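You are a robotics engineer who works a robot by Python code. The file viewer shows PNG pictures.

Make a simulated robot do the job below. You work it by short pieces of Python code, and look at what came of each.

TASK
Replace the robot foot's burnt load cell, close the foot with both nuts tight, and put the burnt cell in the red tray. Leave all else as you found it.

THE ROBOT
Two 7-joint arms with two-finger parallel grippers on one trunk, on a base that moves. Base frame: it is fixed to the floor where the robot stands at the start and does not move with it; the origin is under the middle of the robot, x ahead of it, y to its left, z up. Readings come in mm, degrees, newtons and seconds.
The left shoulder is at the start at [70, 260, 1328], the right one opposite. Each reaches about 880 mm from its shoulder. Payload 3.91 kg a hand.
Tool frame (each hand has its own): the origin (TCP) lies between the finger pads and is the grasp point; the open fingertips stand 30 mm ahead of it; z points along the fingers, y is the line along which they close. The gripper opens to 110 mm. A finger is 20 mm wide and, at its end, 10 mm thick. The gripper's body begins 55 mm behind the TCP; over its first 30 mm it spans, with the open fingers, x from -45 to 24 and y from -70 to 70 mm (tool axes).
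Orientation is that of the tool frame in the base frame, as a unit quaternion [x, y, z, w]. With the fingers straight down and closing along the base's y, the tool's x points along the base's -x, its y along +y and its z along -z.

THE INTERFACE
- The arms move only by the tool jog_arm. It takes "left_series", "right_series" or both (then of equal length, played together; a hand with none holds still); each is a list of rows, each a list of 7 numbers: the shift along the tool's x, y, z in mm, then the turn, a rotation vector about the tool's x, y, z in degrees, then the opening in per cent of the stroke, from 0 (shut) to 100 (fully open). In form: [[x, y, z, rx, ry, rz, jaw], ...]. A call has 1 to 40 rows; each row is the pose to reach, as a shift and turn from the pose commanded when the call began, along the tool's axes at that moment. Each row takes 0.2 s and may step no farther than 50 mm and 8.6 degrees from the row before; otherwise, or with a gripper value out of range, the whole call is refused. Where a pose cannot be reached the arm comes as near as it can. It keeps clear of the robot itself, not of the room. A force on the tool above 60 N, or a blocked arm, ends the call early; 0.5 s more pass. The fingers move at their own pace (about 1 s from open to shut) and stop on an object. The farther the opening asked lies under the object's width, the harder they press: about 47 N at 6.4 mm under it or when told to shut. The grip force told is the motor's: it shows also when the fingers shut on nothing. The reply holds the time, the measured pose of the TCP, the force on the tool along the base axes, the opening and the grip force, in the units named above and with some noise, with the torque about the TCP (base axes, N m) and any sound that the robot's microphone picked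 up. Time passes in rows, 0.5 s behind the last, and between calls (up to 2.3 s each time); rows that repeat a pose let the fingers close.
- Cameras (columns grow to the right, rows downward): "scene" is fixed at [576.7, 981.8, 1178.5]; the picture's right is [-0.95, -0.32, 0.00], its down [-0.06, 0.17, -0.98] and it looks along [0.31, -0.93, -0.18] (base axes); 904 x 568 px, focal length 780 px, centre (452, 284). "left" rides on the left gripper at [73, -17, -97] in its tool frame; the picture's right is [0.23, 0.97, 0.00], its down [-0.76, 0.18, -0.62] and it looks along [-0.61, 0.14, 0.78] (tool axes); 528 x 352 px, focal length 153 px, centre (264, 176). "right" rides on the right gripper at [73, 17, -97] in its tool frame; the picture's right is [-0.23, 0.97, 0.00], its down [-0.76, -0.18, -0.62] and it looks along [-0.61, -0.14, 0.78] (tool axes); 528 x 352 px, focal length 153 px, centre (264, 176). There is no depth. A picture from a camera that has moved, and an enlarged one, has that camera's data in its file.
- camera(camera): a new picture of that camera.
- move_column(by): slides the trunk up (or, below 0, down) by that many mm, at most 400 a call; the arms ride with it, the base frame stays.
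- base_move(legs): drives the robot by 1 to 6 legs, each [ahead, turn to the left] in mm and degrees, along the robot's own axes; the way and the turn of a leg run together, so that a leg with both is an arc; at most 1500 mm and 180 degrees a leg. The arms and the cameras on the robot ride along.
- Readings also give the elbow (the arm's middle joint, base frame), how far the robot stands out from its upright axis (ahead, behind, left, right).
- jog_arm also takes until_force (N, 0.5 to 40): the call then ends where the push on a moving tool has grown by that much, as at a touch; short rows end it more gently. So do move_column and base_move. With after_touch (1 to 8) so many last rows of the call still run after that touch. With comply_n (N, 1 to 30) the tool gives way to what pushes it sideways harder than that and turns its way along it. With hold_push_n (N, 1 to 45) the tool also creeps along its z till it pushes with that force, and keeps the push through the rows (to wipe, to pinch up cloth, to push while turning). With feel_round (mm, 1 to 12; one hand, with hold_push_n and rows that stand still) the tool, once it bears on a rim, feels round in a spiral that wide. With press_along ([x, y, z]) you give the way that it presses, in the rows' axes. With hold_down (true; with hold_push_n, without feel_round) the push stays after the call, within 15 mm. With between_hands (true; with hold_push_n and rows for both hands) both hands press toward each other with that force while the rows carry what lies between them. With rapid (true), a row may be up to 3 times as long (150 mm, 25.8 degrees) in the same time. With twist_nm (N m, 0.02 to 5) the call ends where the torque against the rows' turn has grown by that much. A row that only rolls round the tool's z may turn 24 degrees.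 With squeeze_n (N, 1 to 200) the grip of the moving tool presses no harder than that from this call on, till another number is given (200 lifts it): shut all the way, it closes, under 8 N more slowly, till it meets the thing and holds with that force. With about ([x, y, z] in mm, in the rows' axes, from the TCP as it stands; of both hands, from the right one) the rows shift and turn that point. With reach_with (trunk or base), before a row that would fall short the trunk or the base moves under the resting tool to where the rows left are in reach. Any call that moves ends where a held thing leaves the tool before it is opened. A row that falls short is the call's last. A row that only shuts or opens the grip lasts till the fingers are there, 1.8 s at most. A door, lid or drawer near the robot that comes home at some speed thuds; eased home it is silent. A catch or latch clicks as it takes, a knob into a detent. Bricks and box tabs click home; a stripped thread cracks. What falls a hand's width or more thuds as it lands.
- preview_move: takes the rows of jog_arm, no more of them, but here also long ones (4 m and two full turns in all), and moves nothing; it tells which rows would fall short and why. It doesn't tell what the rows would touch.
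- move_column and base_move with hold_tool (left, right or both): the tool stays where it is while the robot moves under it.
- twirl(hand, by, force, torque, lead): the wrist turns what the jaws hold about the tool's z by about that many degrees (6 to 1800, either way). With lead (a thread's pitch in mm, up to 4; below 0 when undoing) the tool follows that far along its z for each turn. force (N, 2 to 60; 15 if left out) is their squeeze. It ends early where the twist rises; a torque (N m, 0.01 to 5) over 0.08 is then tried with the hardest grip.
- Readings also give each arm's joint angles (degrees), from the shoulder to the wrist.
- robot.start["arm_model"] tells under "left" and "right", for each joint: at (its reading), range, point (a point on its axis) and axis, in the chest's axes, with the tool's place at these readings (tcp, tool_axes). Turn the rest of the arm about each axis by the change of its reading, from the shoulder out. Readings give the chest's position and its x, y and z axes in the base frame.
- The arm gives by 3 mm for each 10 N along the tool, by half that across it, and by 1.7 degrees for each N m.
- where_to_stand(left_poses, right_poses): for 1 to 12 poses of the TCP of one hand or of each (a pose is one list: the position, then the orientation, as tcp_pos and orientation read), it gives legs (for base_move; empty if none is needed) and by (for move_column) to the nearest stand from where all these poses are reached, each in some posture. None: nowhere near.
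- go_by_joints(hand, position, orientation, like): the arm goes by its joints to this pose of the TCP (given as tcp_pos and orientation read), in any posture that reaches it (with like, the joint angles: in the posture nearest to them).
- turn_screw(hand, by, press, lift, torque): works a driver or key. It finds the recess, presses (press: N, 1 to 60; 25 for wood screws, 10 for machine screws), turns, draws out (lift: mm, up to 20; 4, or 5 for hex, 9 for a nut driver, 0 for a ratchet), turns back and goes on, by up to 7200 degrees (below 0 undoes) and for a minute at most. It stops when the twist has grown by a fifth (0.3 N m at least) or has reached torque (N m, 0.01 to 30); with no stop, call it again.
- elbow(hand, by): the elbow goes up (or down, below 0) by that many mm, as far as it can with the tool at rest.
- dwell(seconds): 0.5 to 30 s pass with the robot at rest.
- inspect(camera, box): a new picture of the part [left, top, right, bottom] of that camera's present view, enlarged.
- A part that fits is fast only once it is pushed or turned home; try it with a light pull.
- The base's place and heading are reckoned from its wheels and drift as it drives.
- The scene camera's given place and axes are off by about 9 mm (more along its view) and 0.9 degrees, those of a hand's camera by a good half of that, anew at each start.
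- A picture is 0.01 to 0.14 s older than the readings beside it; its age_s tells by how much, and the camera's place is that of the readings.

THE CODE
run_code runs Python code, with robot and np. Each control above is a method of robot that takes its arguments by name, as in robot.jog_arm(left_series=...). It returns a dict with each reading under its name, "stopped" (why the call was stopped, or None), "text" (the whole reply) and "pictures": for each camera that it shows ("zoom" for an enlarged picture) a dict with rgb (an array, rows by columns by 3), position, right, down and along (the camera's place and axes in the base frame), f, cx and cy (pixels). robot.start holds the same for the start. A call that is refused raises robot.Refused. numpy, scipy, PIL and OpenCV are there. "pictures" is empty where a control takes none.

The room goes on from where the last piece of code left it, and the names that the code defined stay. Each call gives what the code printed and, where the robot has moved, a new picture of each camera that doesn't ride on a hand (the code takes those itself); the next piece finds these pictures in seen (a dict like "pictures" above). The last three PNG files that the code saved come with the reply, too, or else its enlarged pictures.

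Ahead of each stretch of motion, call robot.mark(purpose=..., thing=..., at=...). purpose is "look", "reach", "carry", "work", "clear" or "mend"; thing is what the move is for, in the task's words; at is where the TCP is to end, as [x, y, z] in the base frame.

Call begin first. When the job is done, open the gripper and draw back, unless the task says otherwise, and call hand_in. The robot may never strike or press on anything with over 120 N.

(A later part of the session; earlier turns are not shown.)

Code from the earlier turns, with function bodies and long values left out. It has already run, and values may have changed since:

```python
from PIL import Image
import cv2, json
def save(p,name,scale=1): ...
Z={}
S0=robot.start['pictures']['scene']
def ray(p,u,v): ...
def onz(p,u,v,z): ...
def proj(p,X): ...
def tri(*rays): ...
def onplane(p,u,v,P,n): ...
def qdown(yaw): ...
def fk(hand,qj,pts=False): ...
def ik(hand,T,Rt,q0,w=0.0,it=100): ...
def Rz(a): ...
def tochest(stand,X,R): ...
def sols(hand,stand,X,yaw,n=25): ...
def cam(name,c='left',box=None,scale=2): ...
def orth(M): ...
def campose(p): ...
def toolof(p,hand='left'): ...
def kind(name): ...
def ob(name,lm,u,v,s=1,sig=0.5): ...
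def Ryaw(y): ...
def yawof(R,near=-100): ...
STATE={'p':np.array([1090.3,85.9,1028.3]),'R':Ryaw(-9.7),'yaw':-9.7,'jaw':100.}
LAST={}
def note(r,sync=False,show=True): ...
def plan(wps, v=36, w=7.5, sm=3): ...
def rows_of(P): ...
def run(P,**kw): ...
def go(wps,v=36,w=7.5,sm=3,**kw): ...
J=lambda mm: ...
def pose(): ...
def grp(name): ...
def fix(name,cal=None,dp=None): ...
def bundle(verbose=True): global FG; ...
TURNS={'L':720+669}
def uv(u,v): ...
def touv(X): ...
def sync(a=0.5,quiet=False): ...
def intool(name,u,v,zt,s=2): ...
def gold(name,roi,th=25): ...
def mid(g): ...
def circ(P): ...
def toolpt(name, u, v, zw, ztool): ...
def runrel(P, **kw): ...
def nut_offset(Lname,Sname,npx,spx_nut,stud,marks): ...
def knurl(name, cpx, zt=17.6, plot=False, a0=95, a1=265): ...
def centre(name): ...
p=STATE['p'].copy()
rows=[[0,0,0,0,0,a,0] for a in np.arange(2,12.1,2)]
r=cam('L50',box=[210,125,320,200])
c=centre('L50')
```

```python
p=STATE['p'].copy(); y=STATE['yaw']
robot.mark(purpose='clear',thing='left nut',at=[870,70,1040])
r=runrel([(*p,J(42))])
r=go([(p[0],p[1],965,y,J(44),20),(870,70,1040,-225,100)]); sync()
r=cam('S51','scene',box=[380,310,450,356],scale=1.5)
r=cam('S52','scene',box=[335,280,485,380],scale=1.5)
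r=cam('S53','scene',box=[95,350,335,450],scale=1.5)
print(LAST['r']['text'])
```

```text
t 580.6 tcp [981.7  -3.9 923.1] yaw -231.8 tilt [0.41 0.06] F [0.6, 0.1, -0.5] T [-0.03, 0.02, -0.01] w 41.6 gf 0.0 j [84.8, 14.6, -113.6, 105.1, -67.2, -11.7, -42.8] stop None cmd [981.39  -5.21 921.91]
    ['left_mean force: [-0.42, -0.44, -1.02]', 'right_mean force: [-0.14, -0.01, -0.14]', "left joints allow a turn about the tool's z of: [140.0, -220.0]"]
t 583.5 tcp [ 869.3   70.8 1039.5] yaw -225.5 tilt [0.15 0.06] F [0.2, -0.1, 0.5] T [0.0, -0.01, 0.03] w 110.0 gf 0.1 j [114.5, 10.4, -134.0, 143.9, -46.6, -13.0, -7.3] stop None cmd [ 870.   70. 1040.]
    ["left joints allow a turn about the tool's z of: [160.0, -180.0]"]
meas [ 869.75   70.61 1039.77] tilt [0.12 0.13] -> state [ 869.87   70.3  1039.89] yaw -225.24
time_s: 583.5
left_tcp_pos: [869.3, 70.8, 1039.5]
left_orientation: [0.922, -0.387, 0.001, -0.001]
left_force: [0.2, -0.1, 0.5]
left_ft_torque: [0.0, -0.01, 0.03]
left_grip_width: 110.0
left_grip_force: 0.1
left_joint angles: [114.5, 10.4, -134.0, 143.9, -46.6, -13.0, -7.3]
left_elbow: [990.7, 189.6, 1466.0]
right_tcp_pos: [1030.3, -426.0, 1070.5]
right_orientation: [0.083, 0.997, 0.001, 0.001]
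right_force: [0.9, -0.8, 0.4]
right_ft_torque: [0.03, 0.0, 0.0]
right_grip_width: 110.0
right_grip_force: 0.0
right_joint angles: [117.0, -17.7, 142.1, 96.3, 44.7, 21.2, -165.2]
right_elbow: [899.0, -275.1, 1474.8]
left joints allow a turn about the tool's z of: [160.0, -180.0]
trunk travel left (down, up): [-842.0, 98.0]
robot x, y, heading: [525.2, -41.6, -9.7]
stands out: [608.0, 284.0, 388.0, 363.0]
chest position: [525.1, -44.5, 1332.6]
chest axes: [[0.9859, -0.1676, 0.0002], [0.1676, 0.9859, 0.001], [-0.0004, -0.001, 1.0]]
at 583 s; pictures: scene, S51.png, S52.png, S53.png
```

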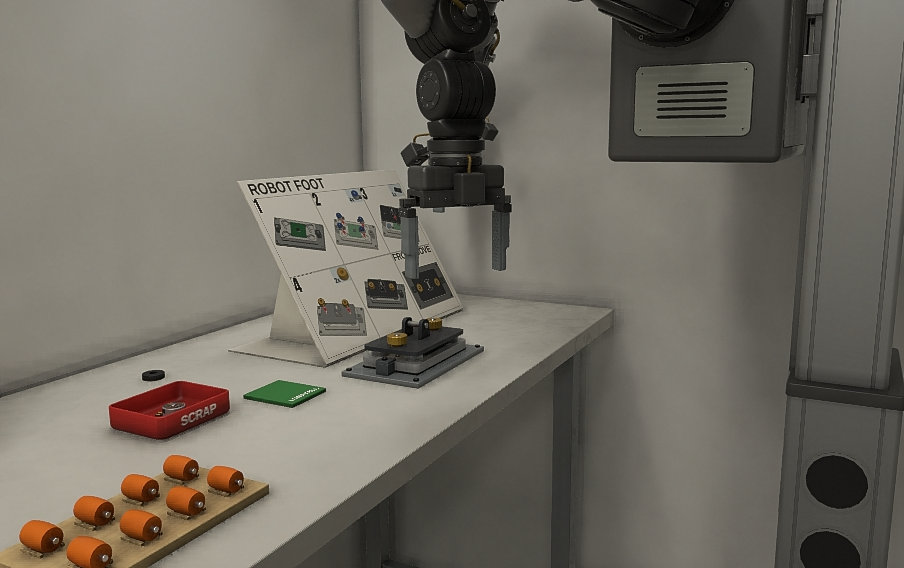

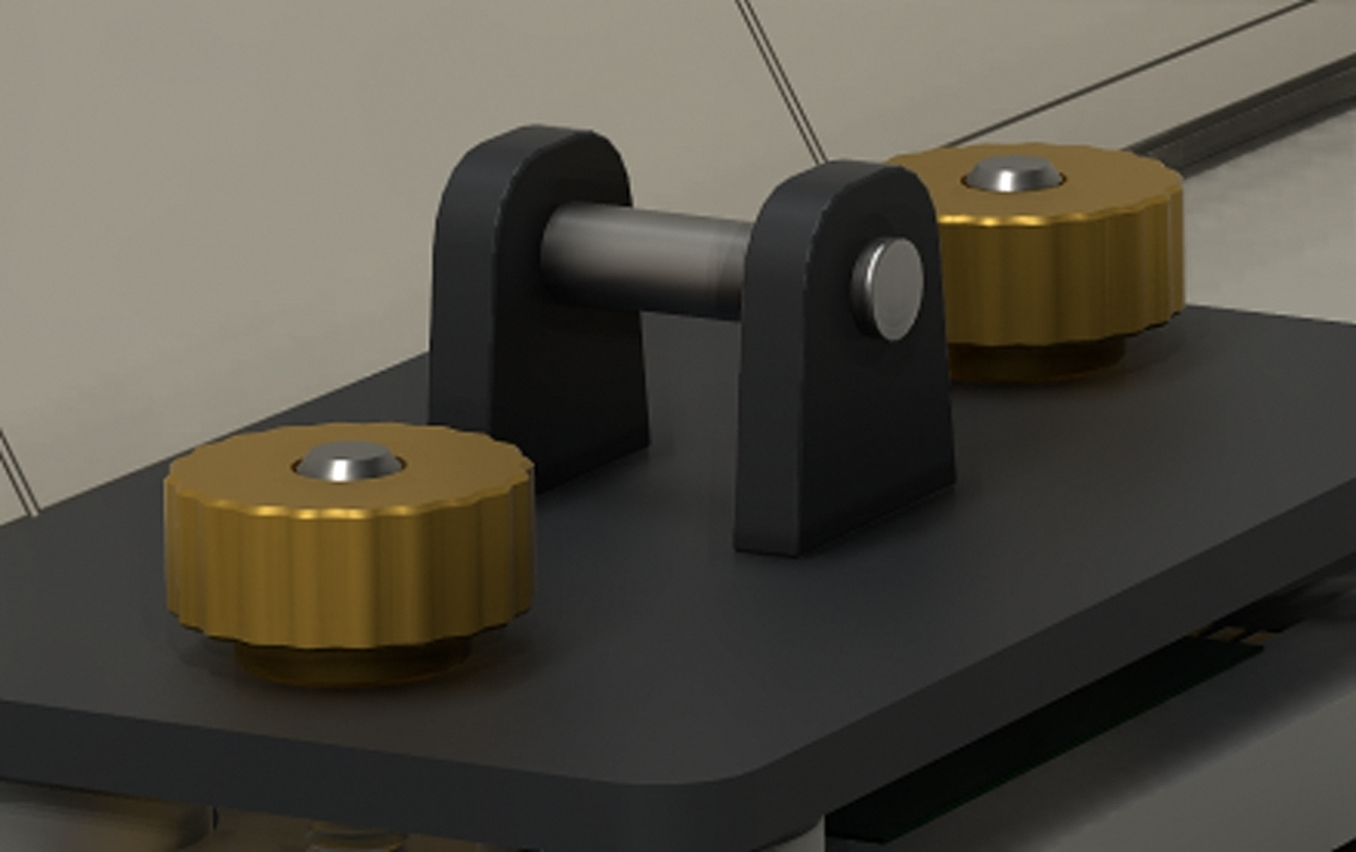

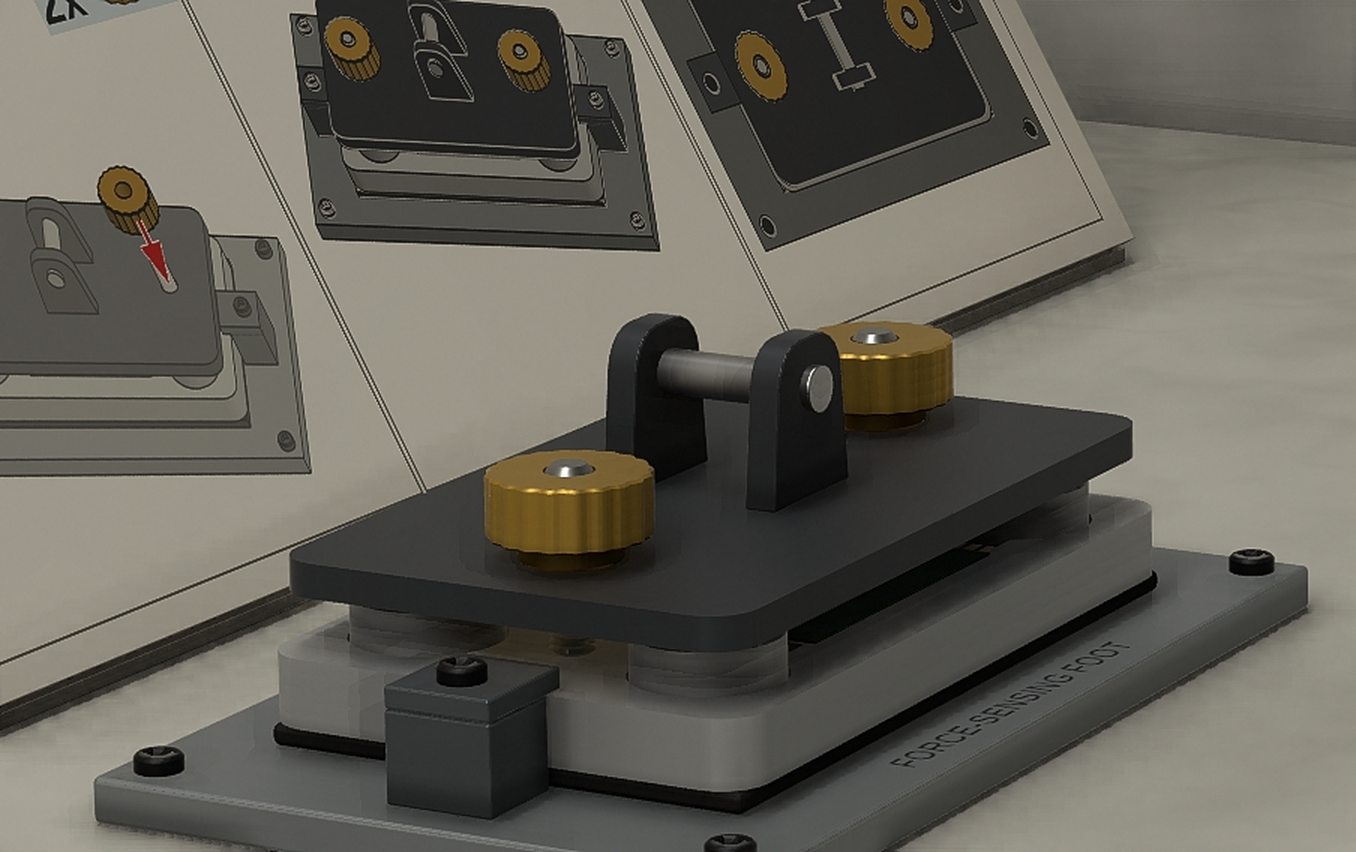

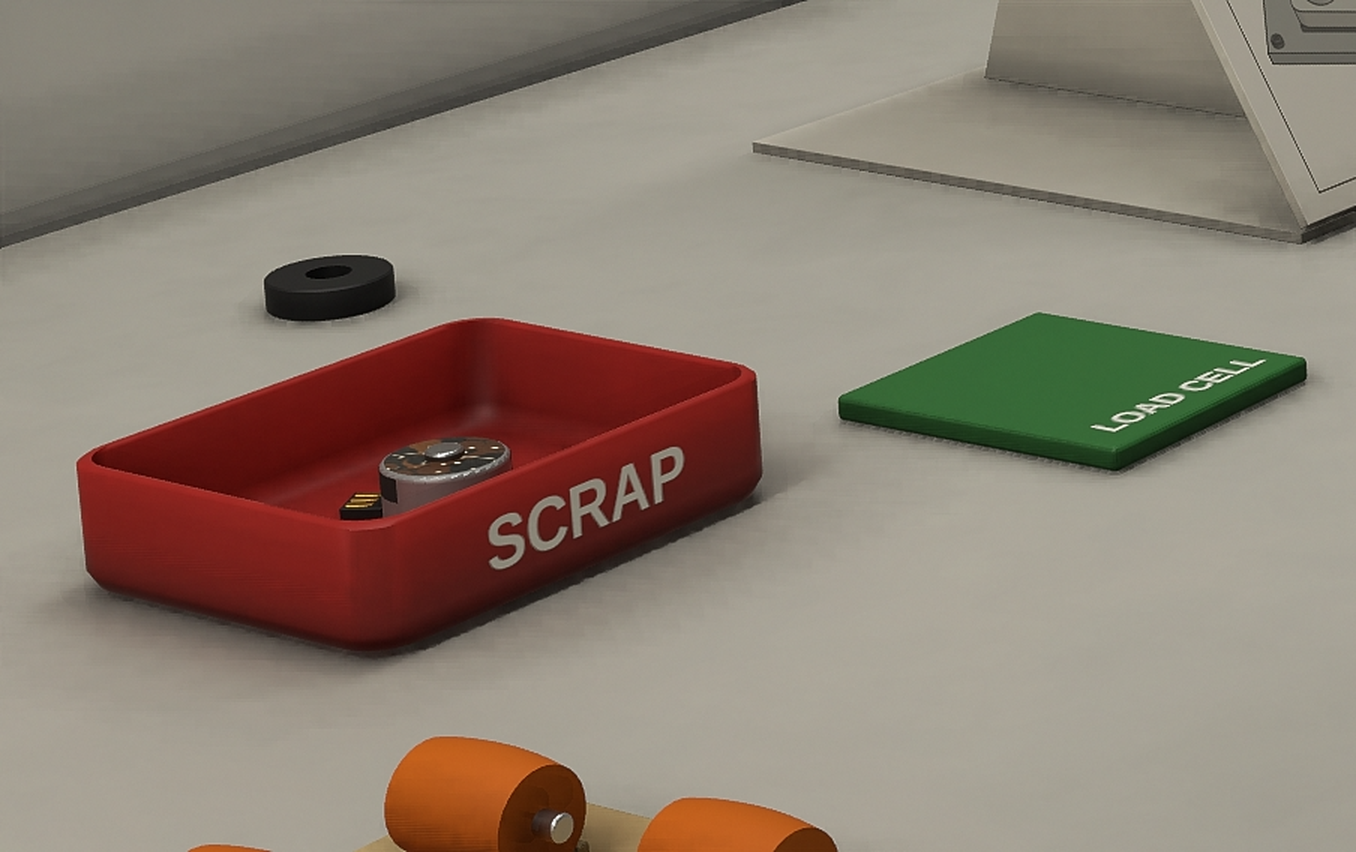

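```python
def goldtop(name,x0,x1,y0,y1,top=True):
    im=Z[name]['rgb'].astype(float)[y0:y1,x0:x1]; g=(im[...,0]-im[...,2])/(im.sum(-1)+1)
    lo=np.median(g[:2] if top else g[-2:]); hi=np.median(g[-2:] if top else g[:2])
    return np.clip((g-lo)/(hi-lo),0,1).sum(0).mean()
def shift(a,b,box):
    x0,y0,x1,y1=box
    def f(n):
        im=Z[n]['rgb'].astype(np.float32); g=(im[...,0]-im[...,2])/(im.sum(-1)+30); return cv2.GaussianBlur(g[y0:y1,x0:x1],(0,0),1.5)
    W=np.eye(2,3,dtype=np.float32); cc,W=cv2.findTransformECC(f(a),f(b),W,cv2.MOTION_TRANSLATION); return W[:,2],cc
sc=Z['S51']['f']/1100
print('px/mm',sc)
print('left nut',shift('S1nuts','S51',(100,270,370,400)))
print('left bore',shift('S1nuts','S51',(185,288,280,330)))
print('right nut',shift('S1nuts','S51',(640,80,800,200)))
a=S0['rgb'].astype(float); b=robot.camera(camera='scene')['pictures']['scene']['rgb'].astype(float)
b*=a[420:,:330].mean()/b[420:,:330].mean()
Image.fromarray(np.clip(abs(a-b)*4,0,255).astype(np.uint8)).save('diff.png')
r=cam('L54')
```

```text
px/mm 8.758909090909091
left nut (array([-0.59,  0.41], dtype=float32), 0.9879256024196825)
left bore (array([-0.04,  0.3 ], dtype=float32), 0.9923630004319784)
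right nut (array([-0.35,  1.25], dtype=float32), 0.9867635289724805)
at 583 s; pictures: diff.png, L54.png
```

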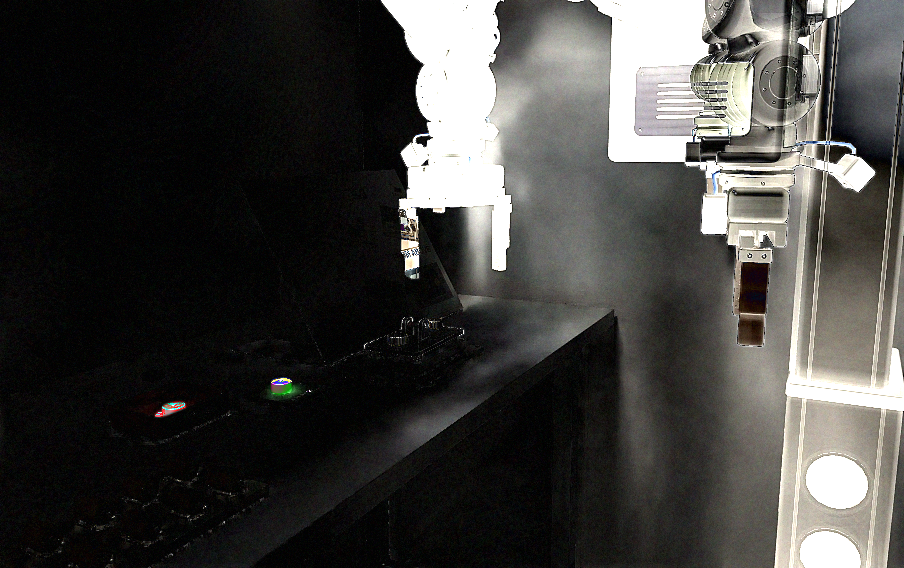

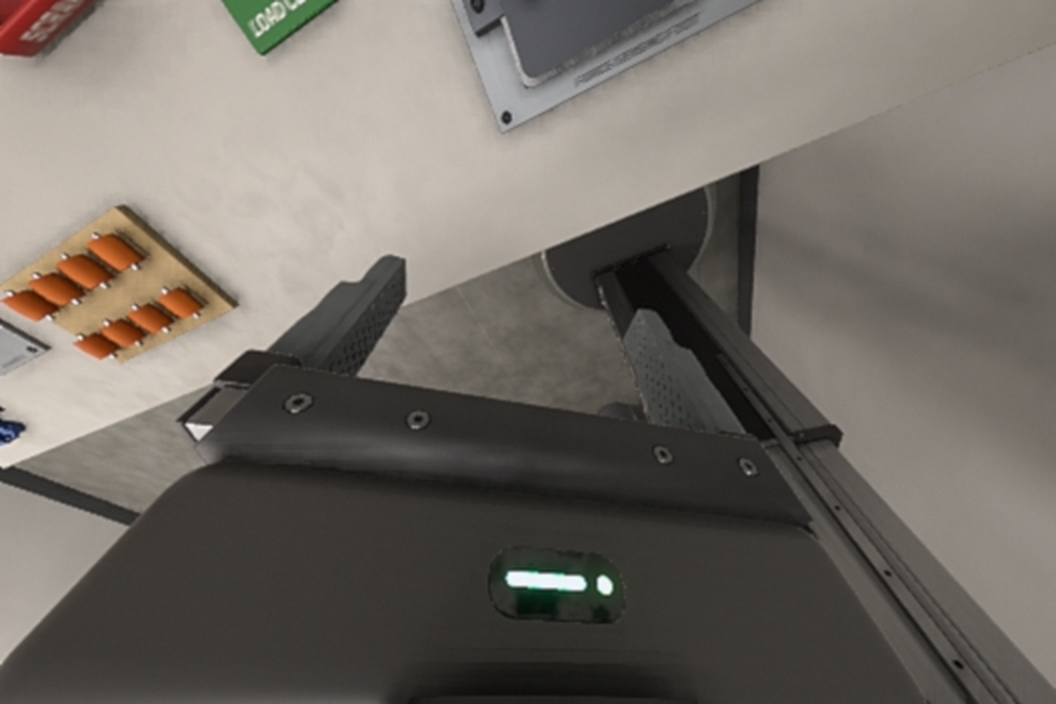

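Request:
hand_in()

```text
Handed in.
```

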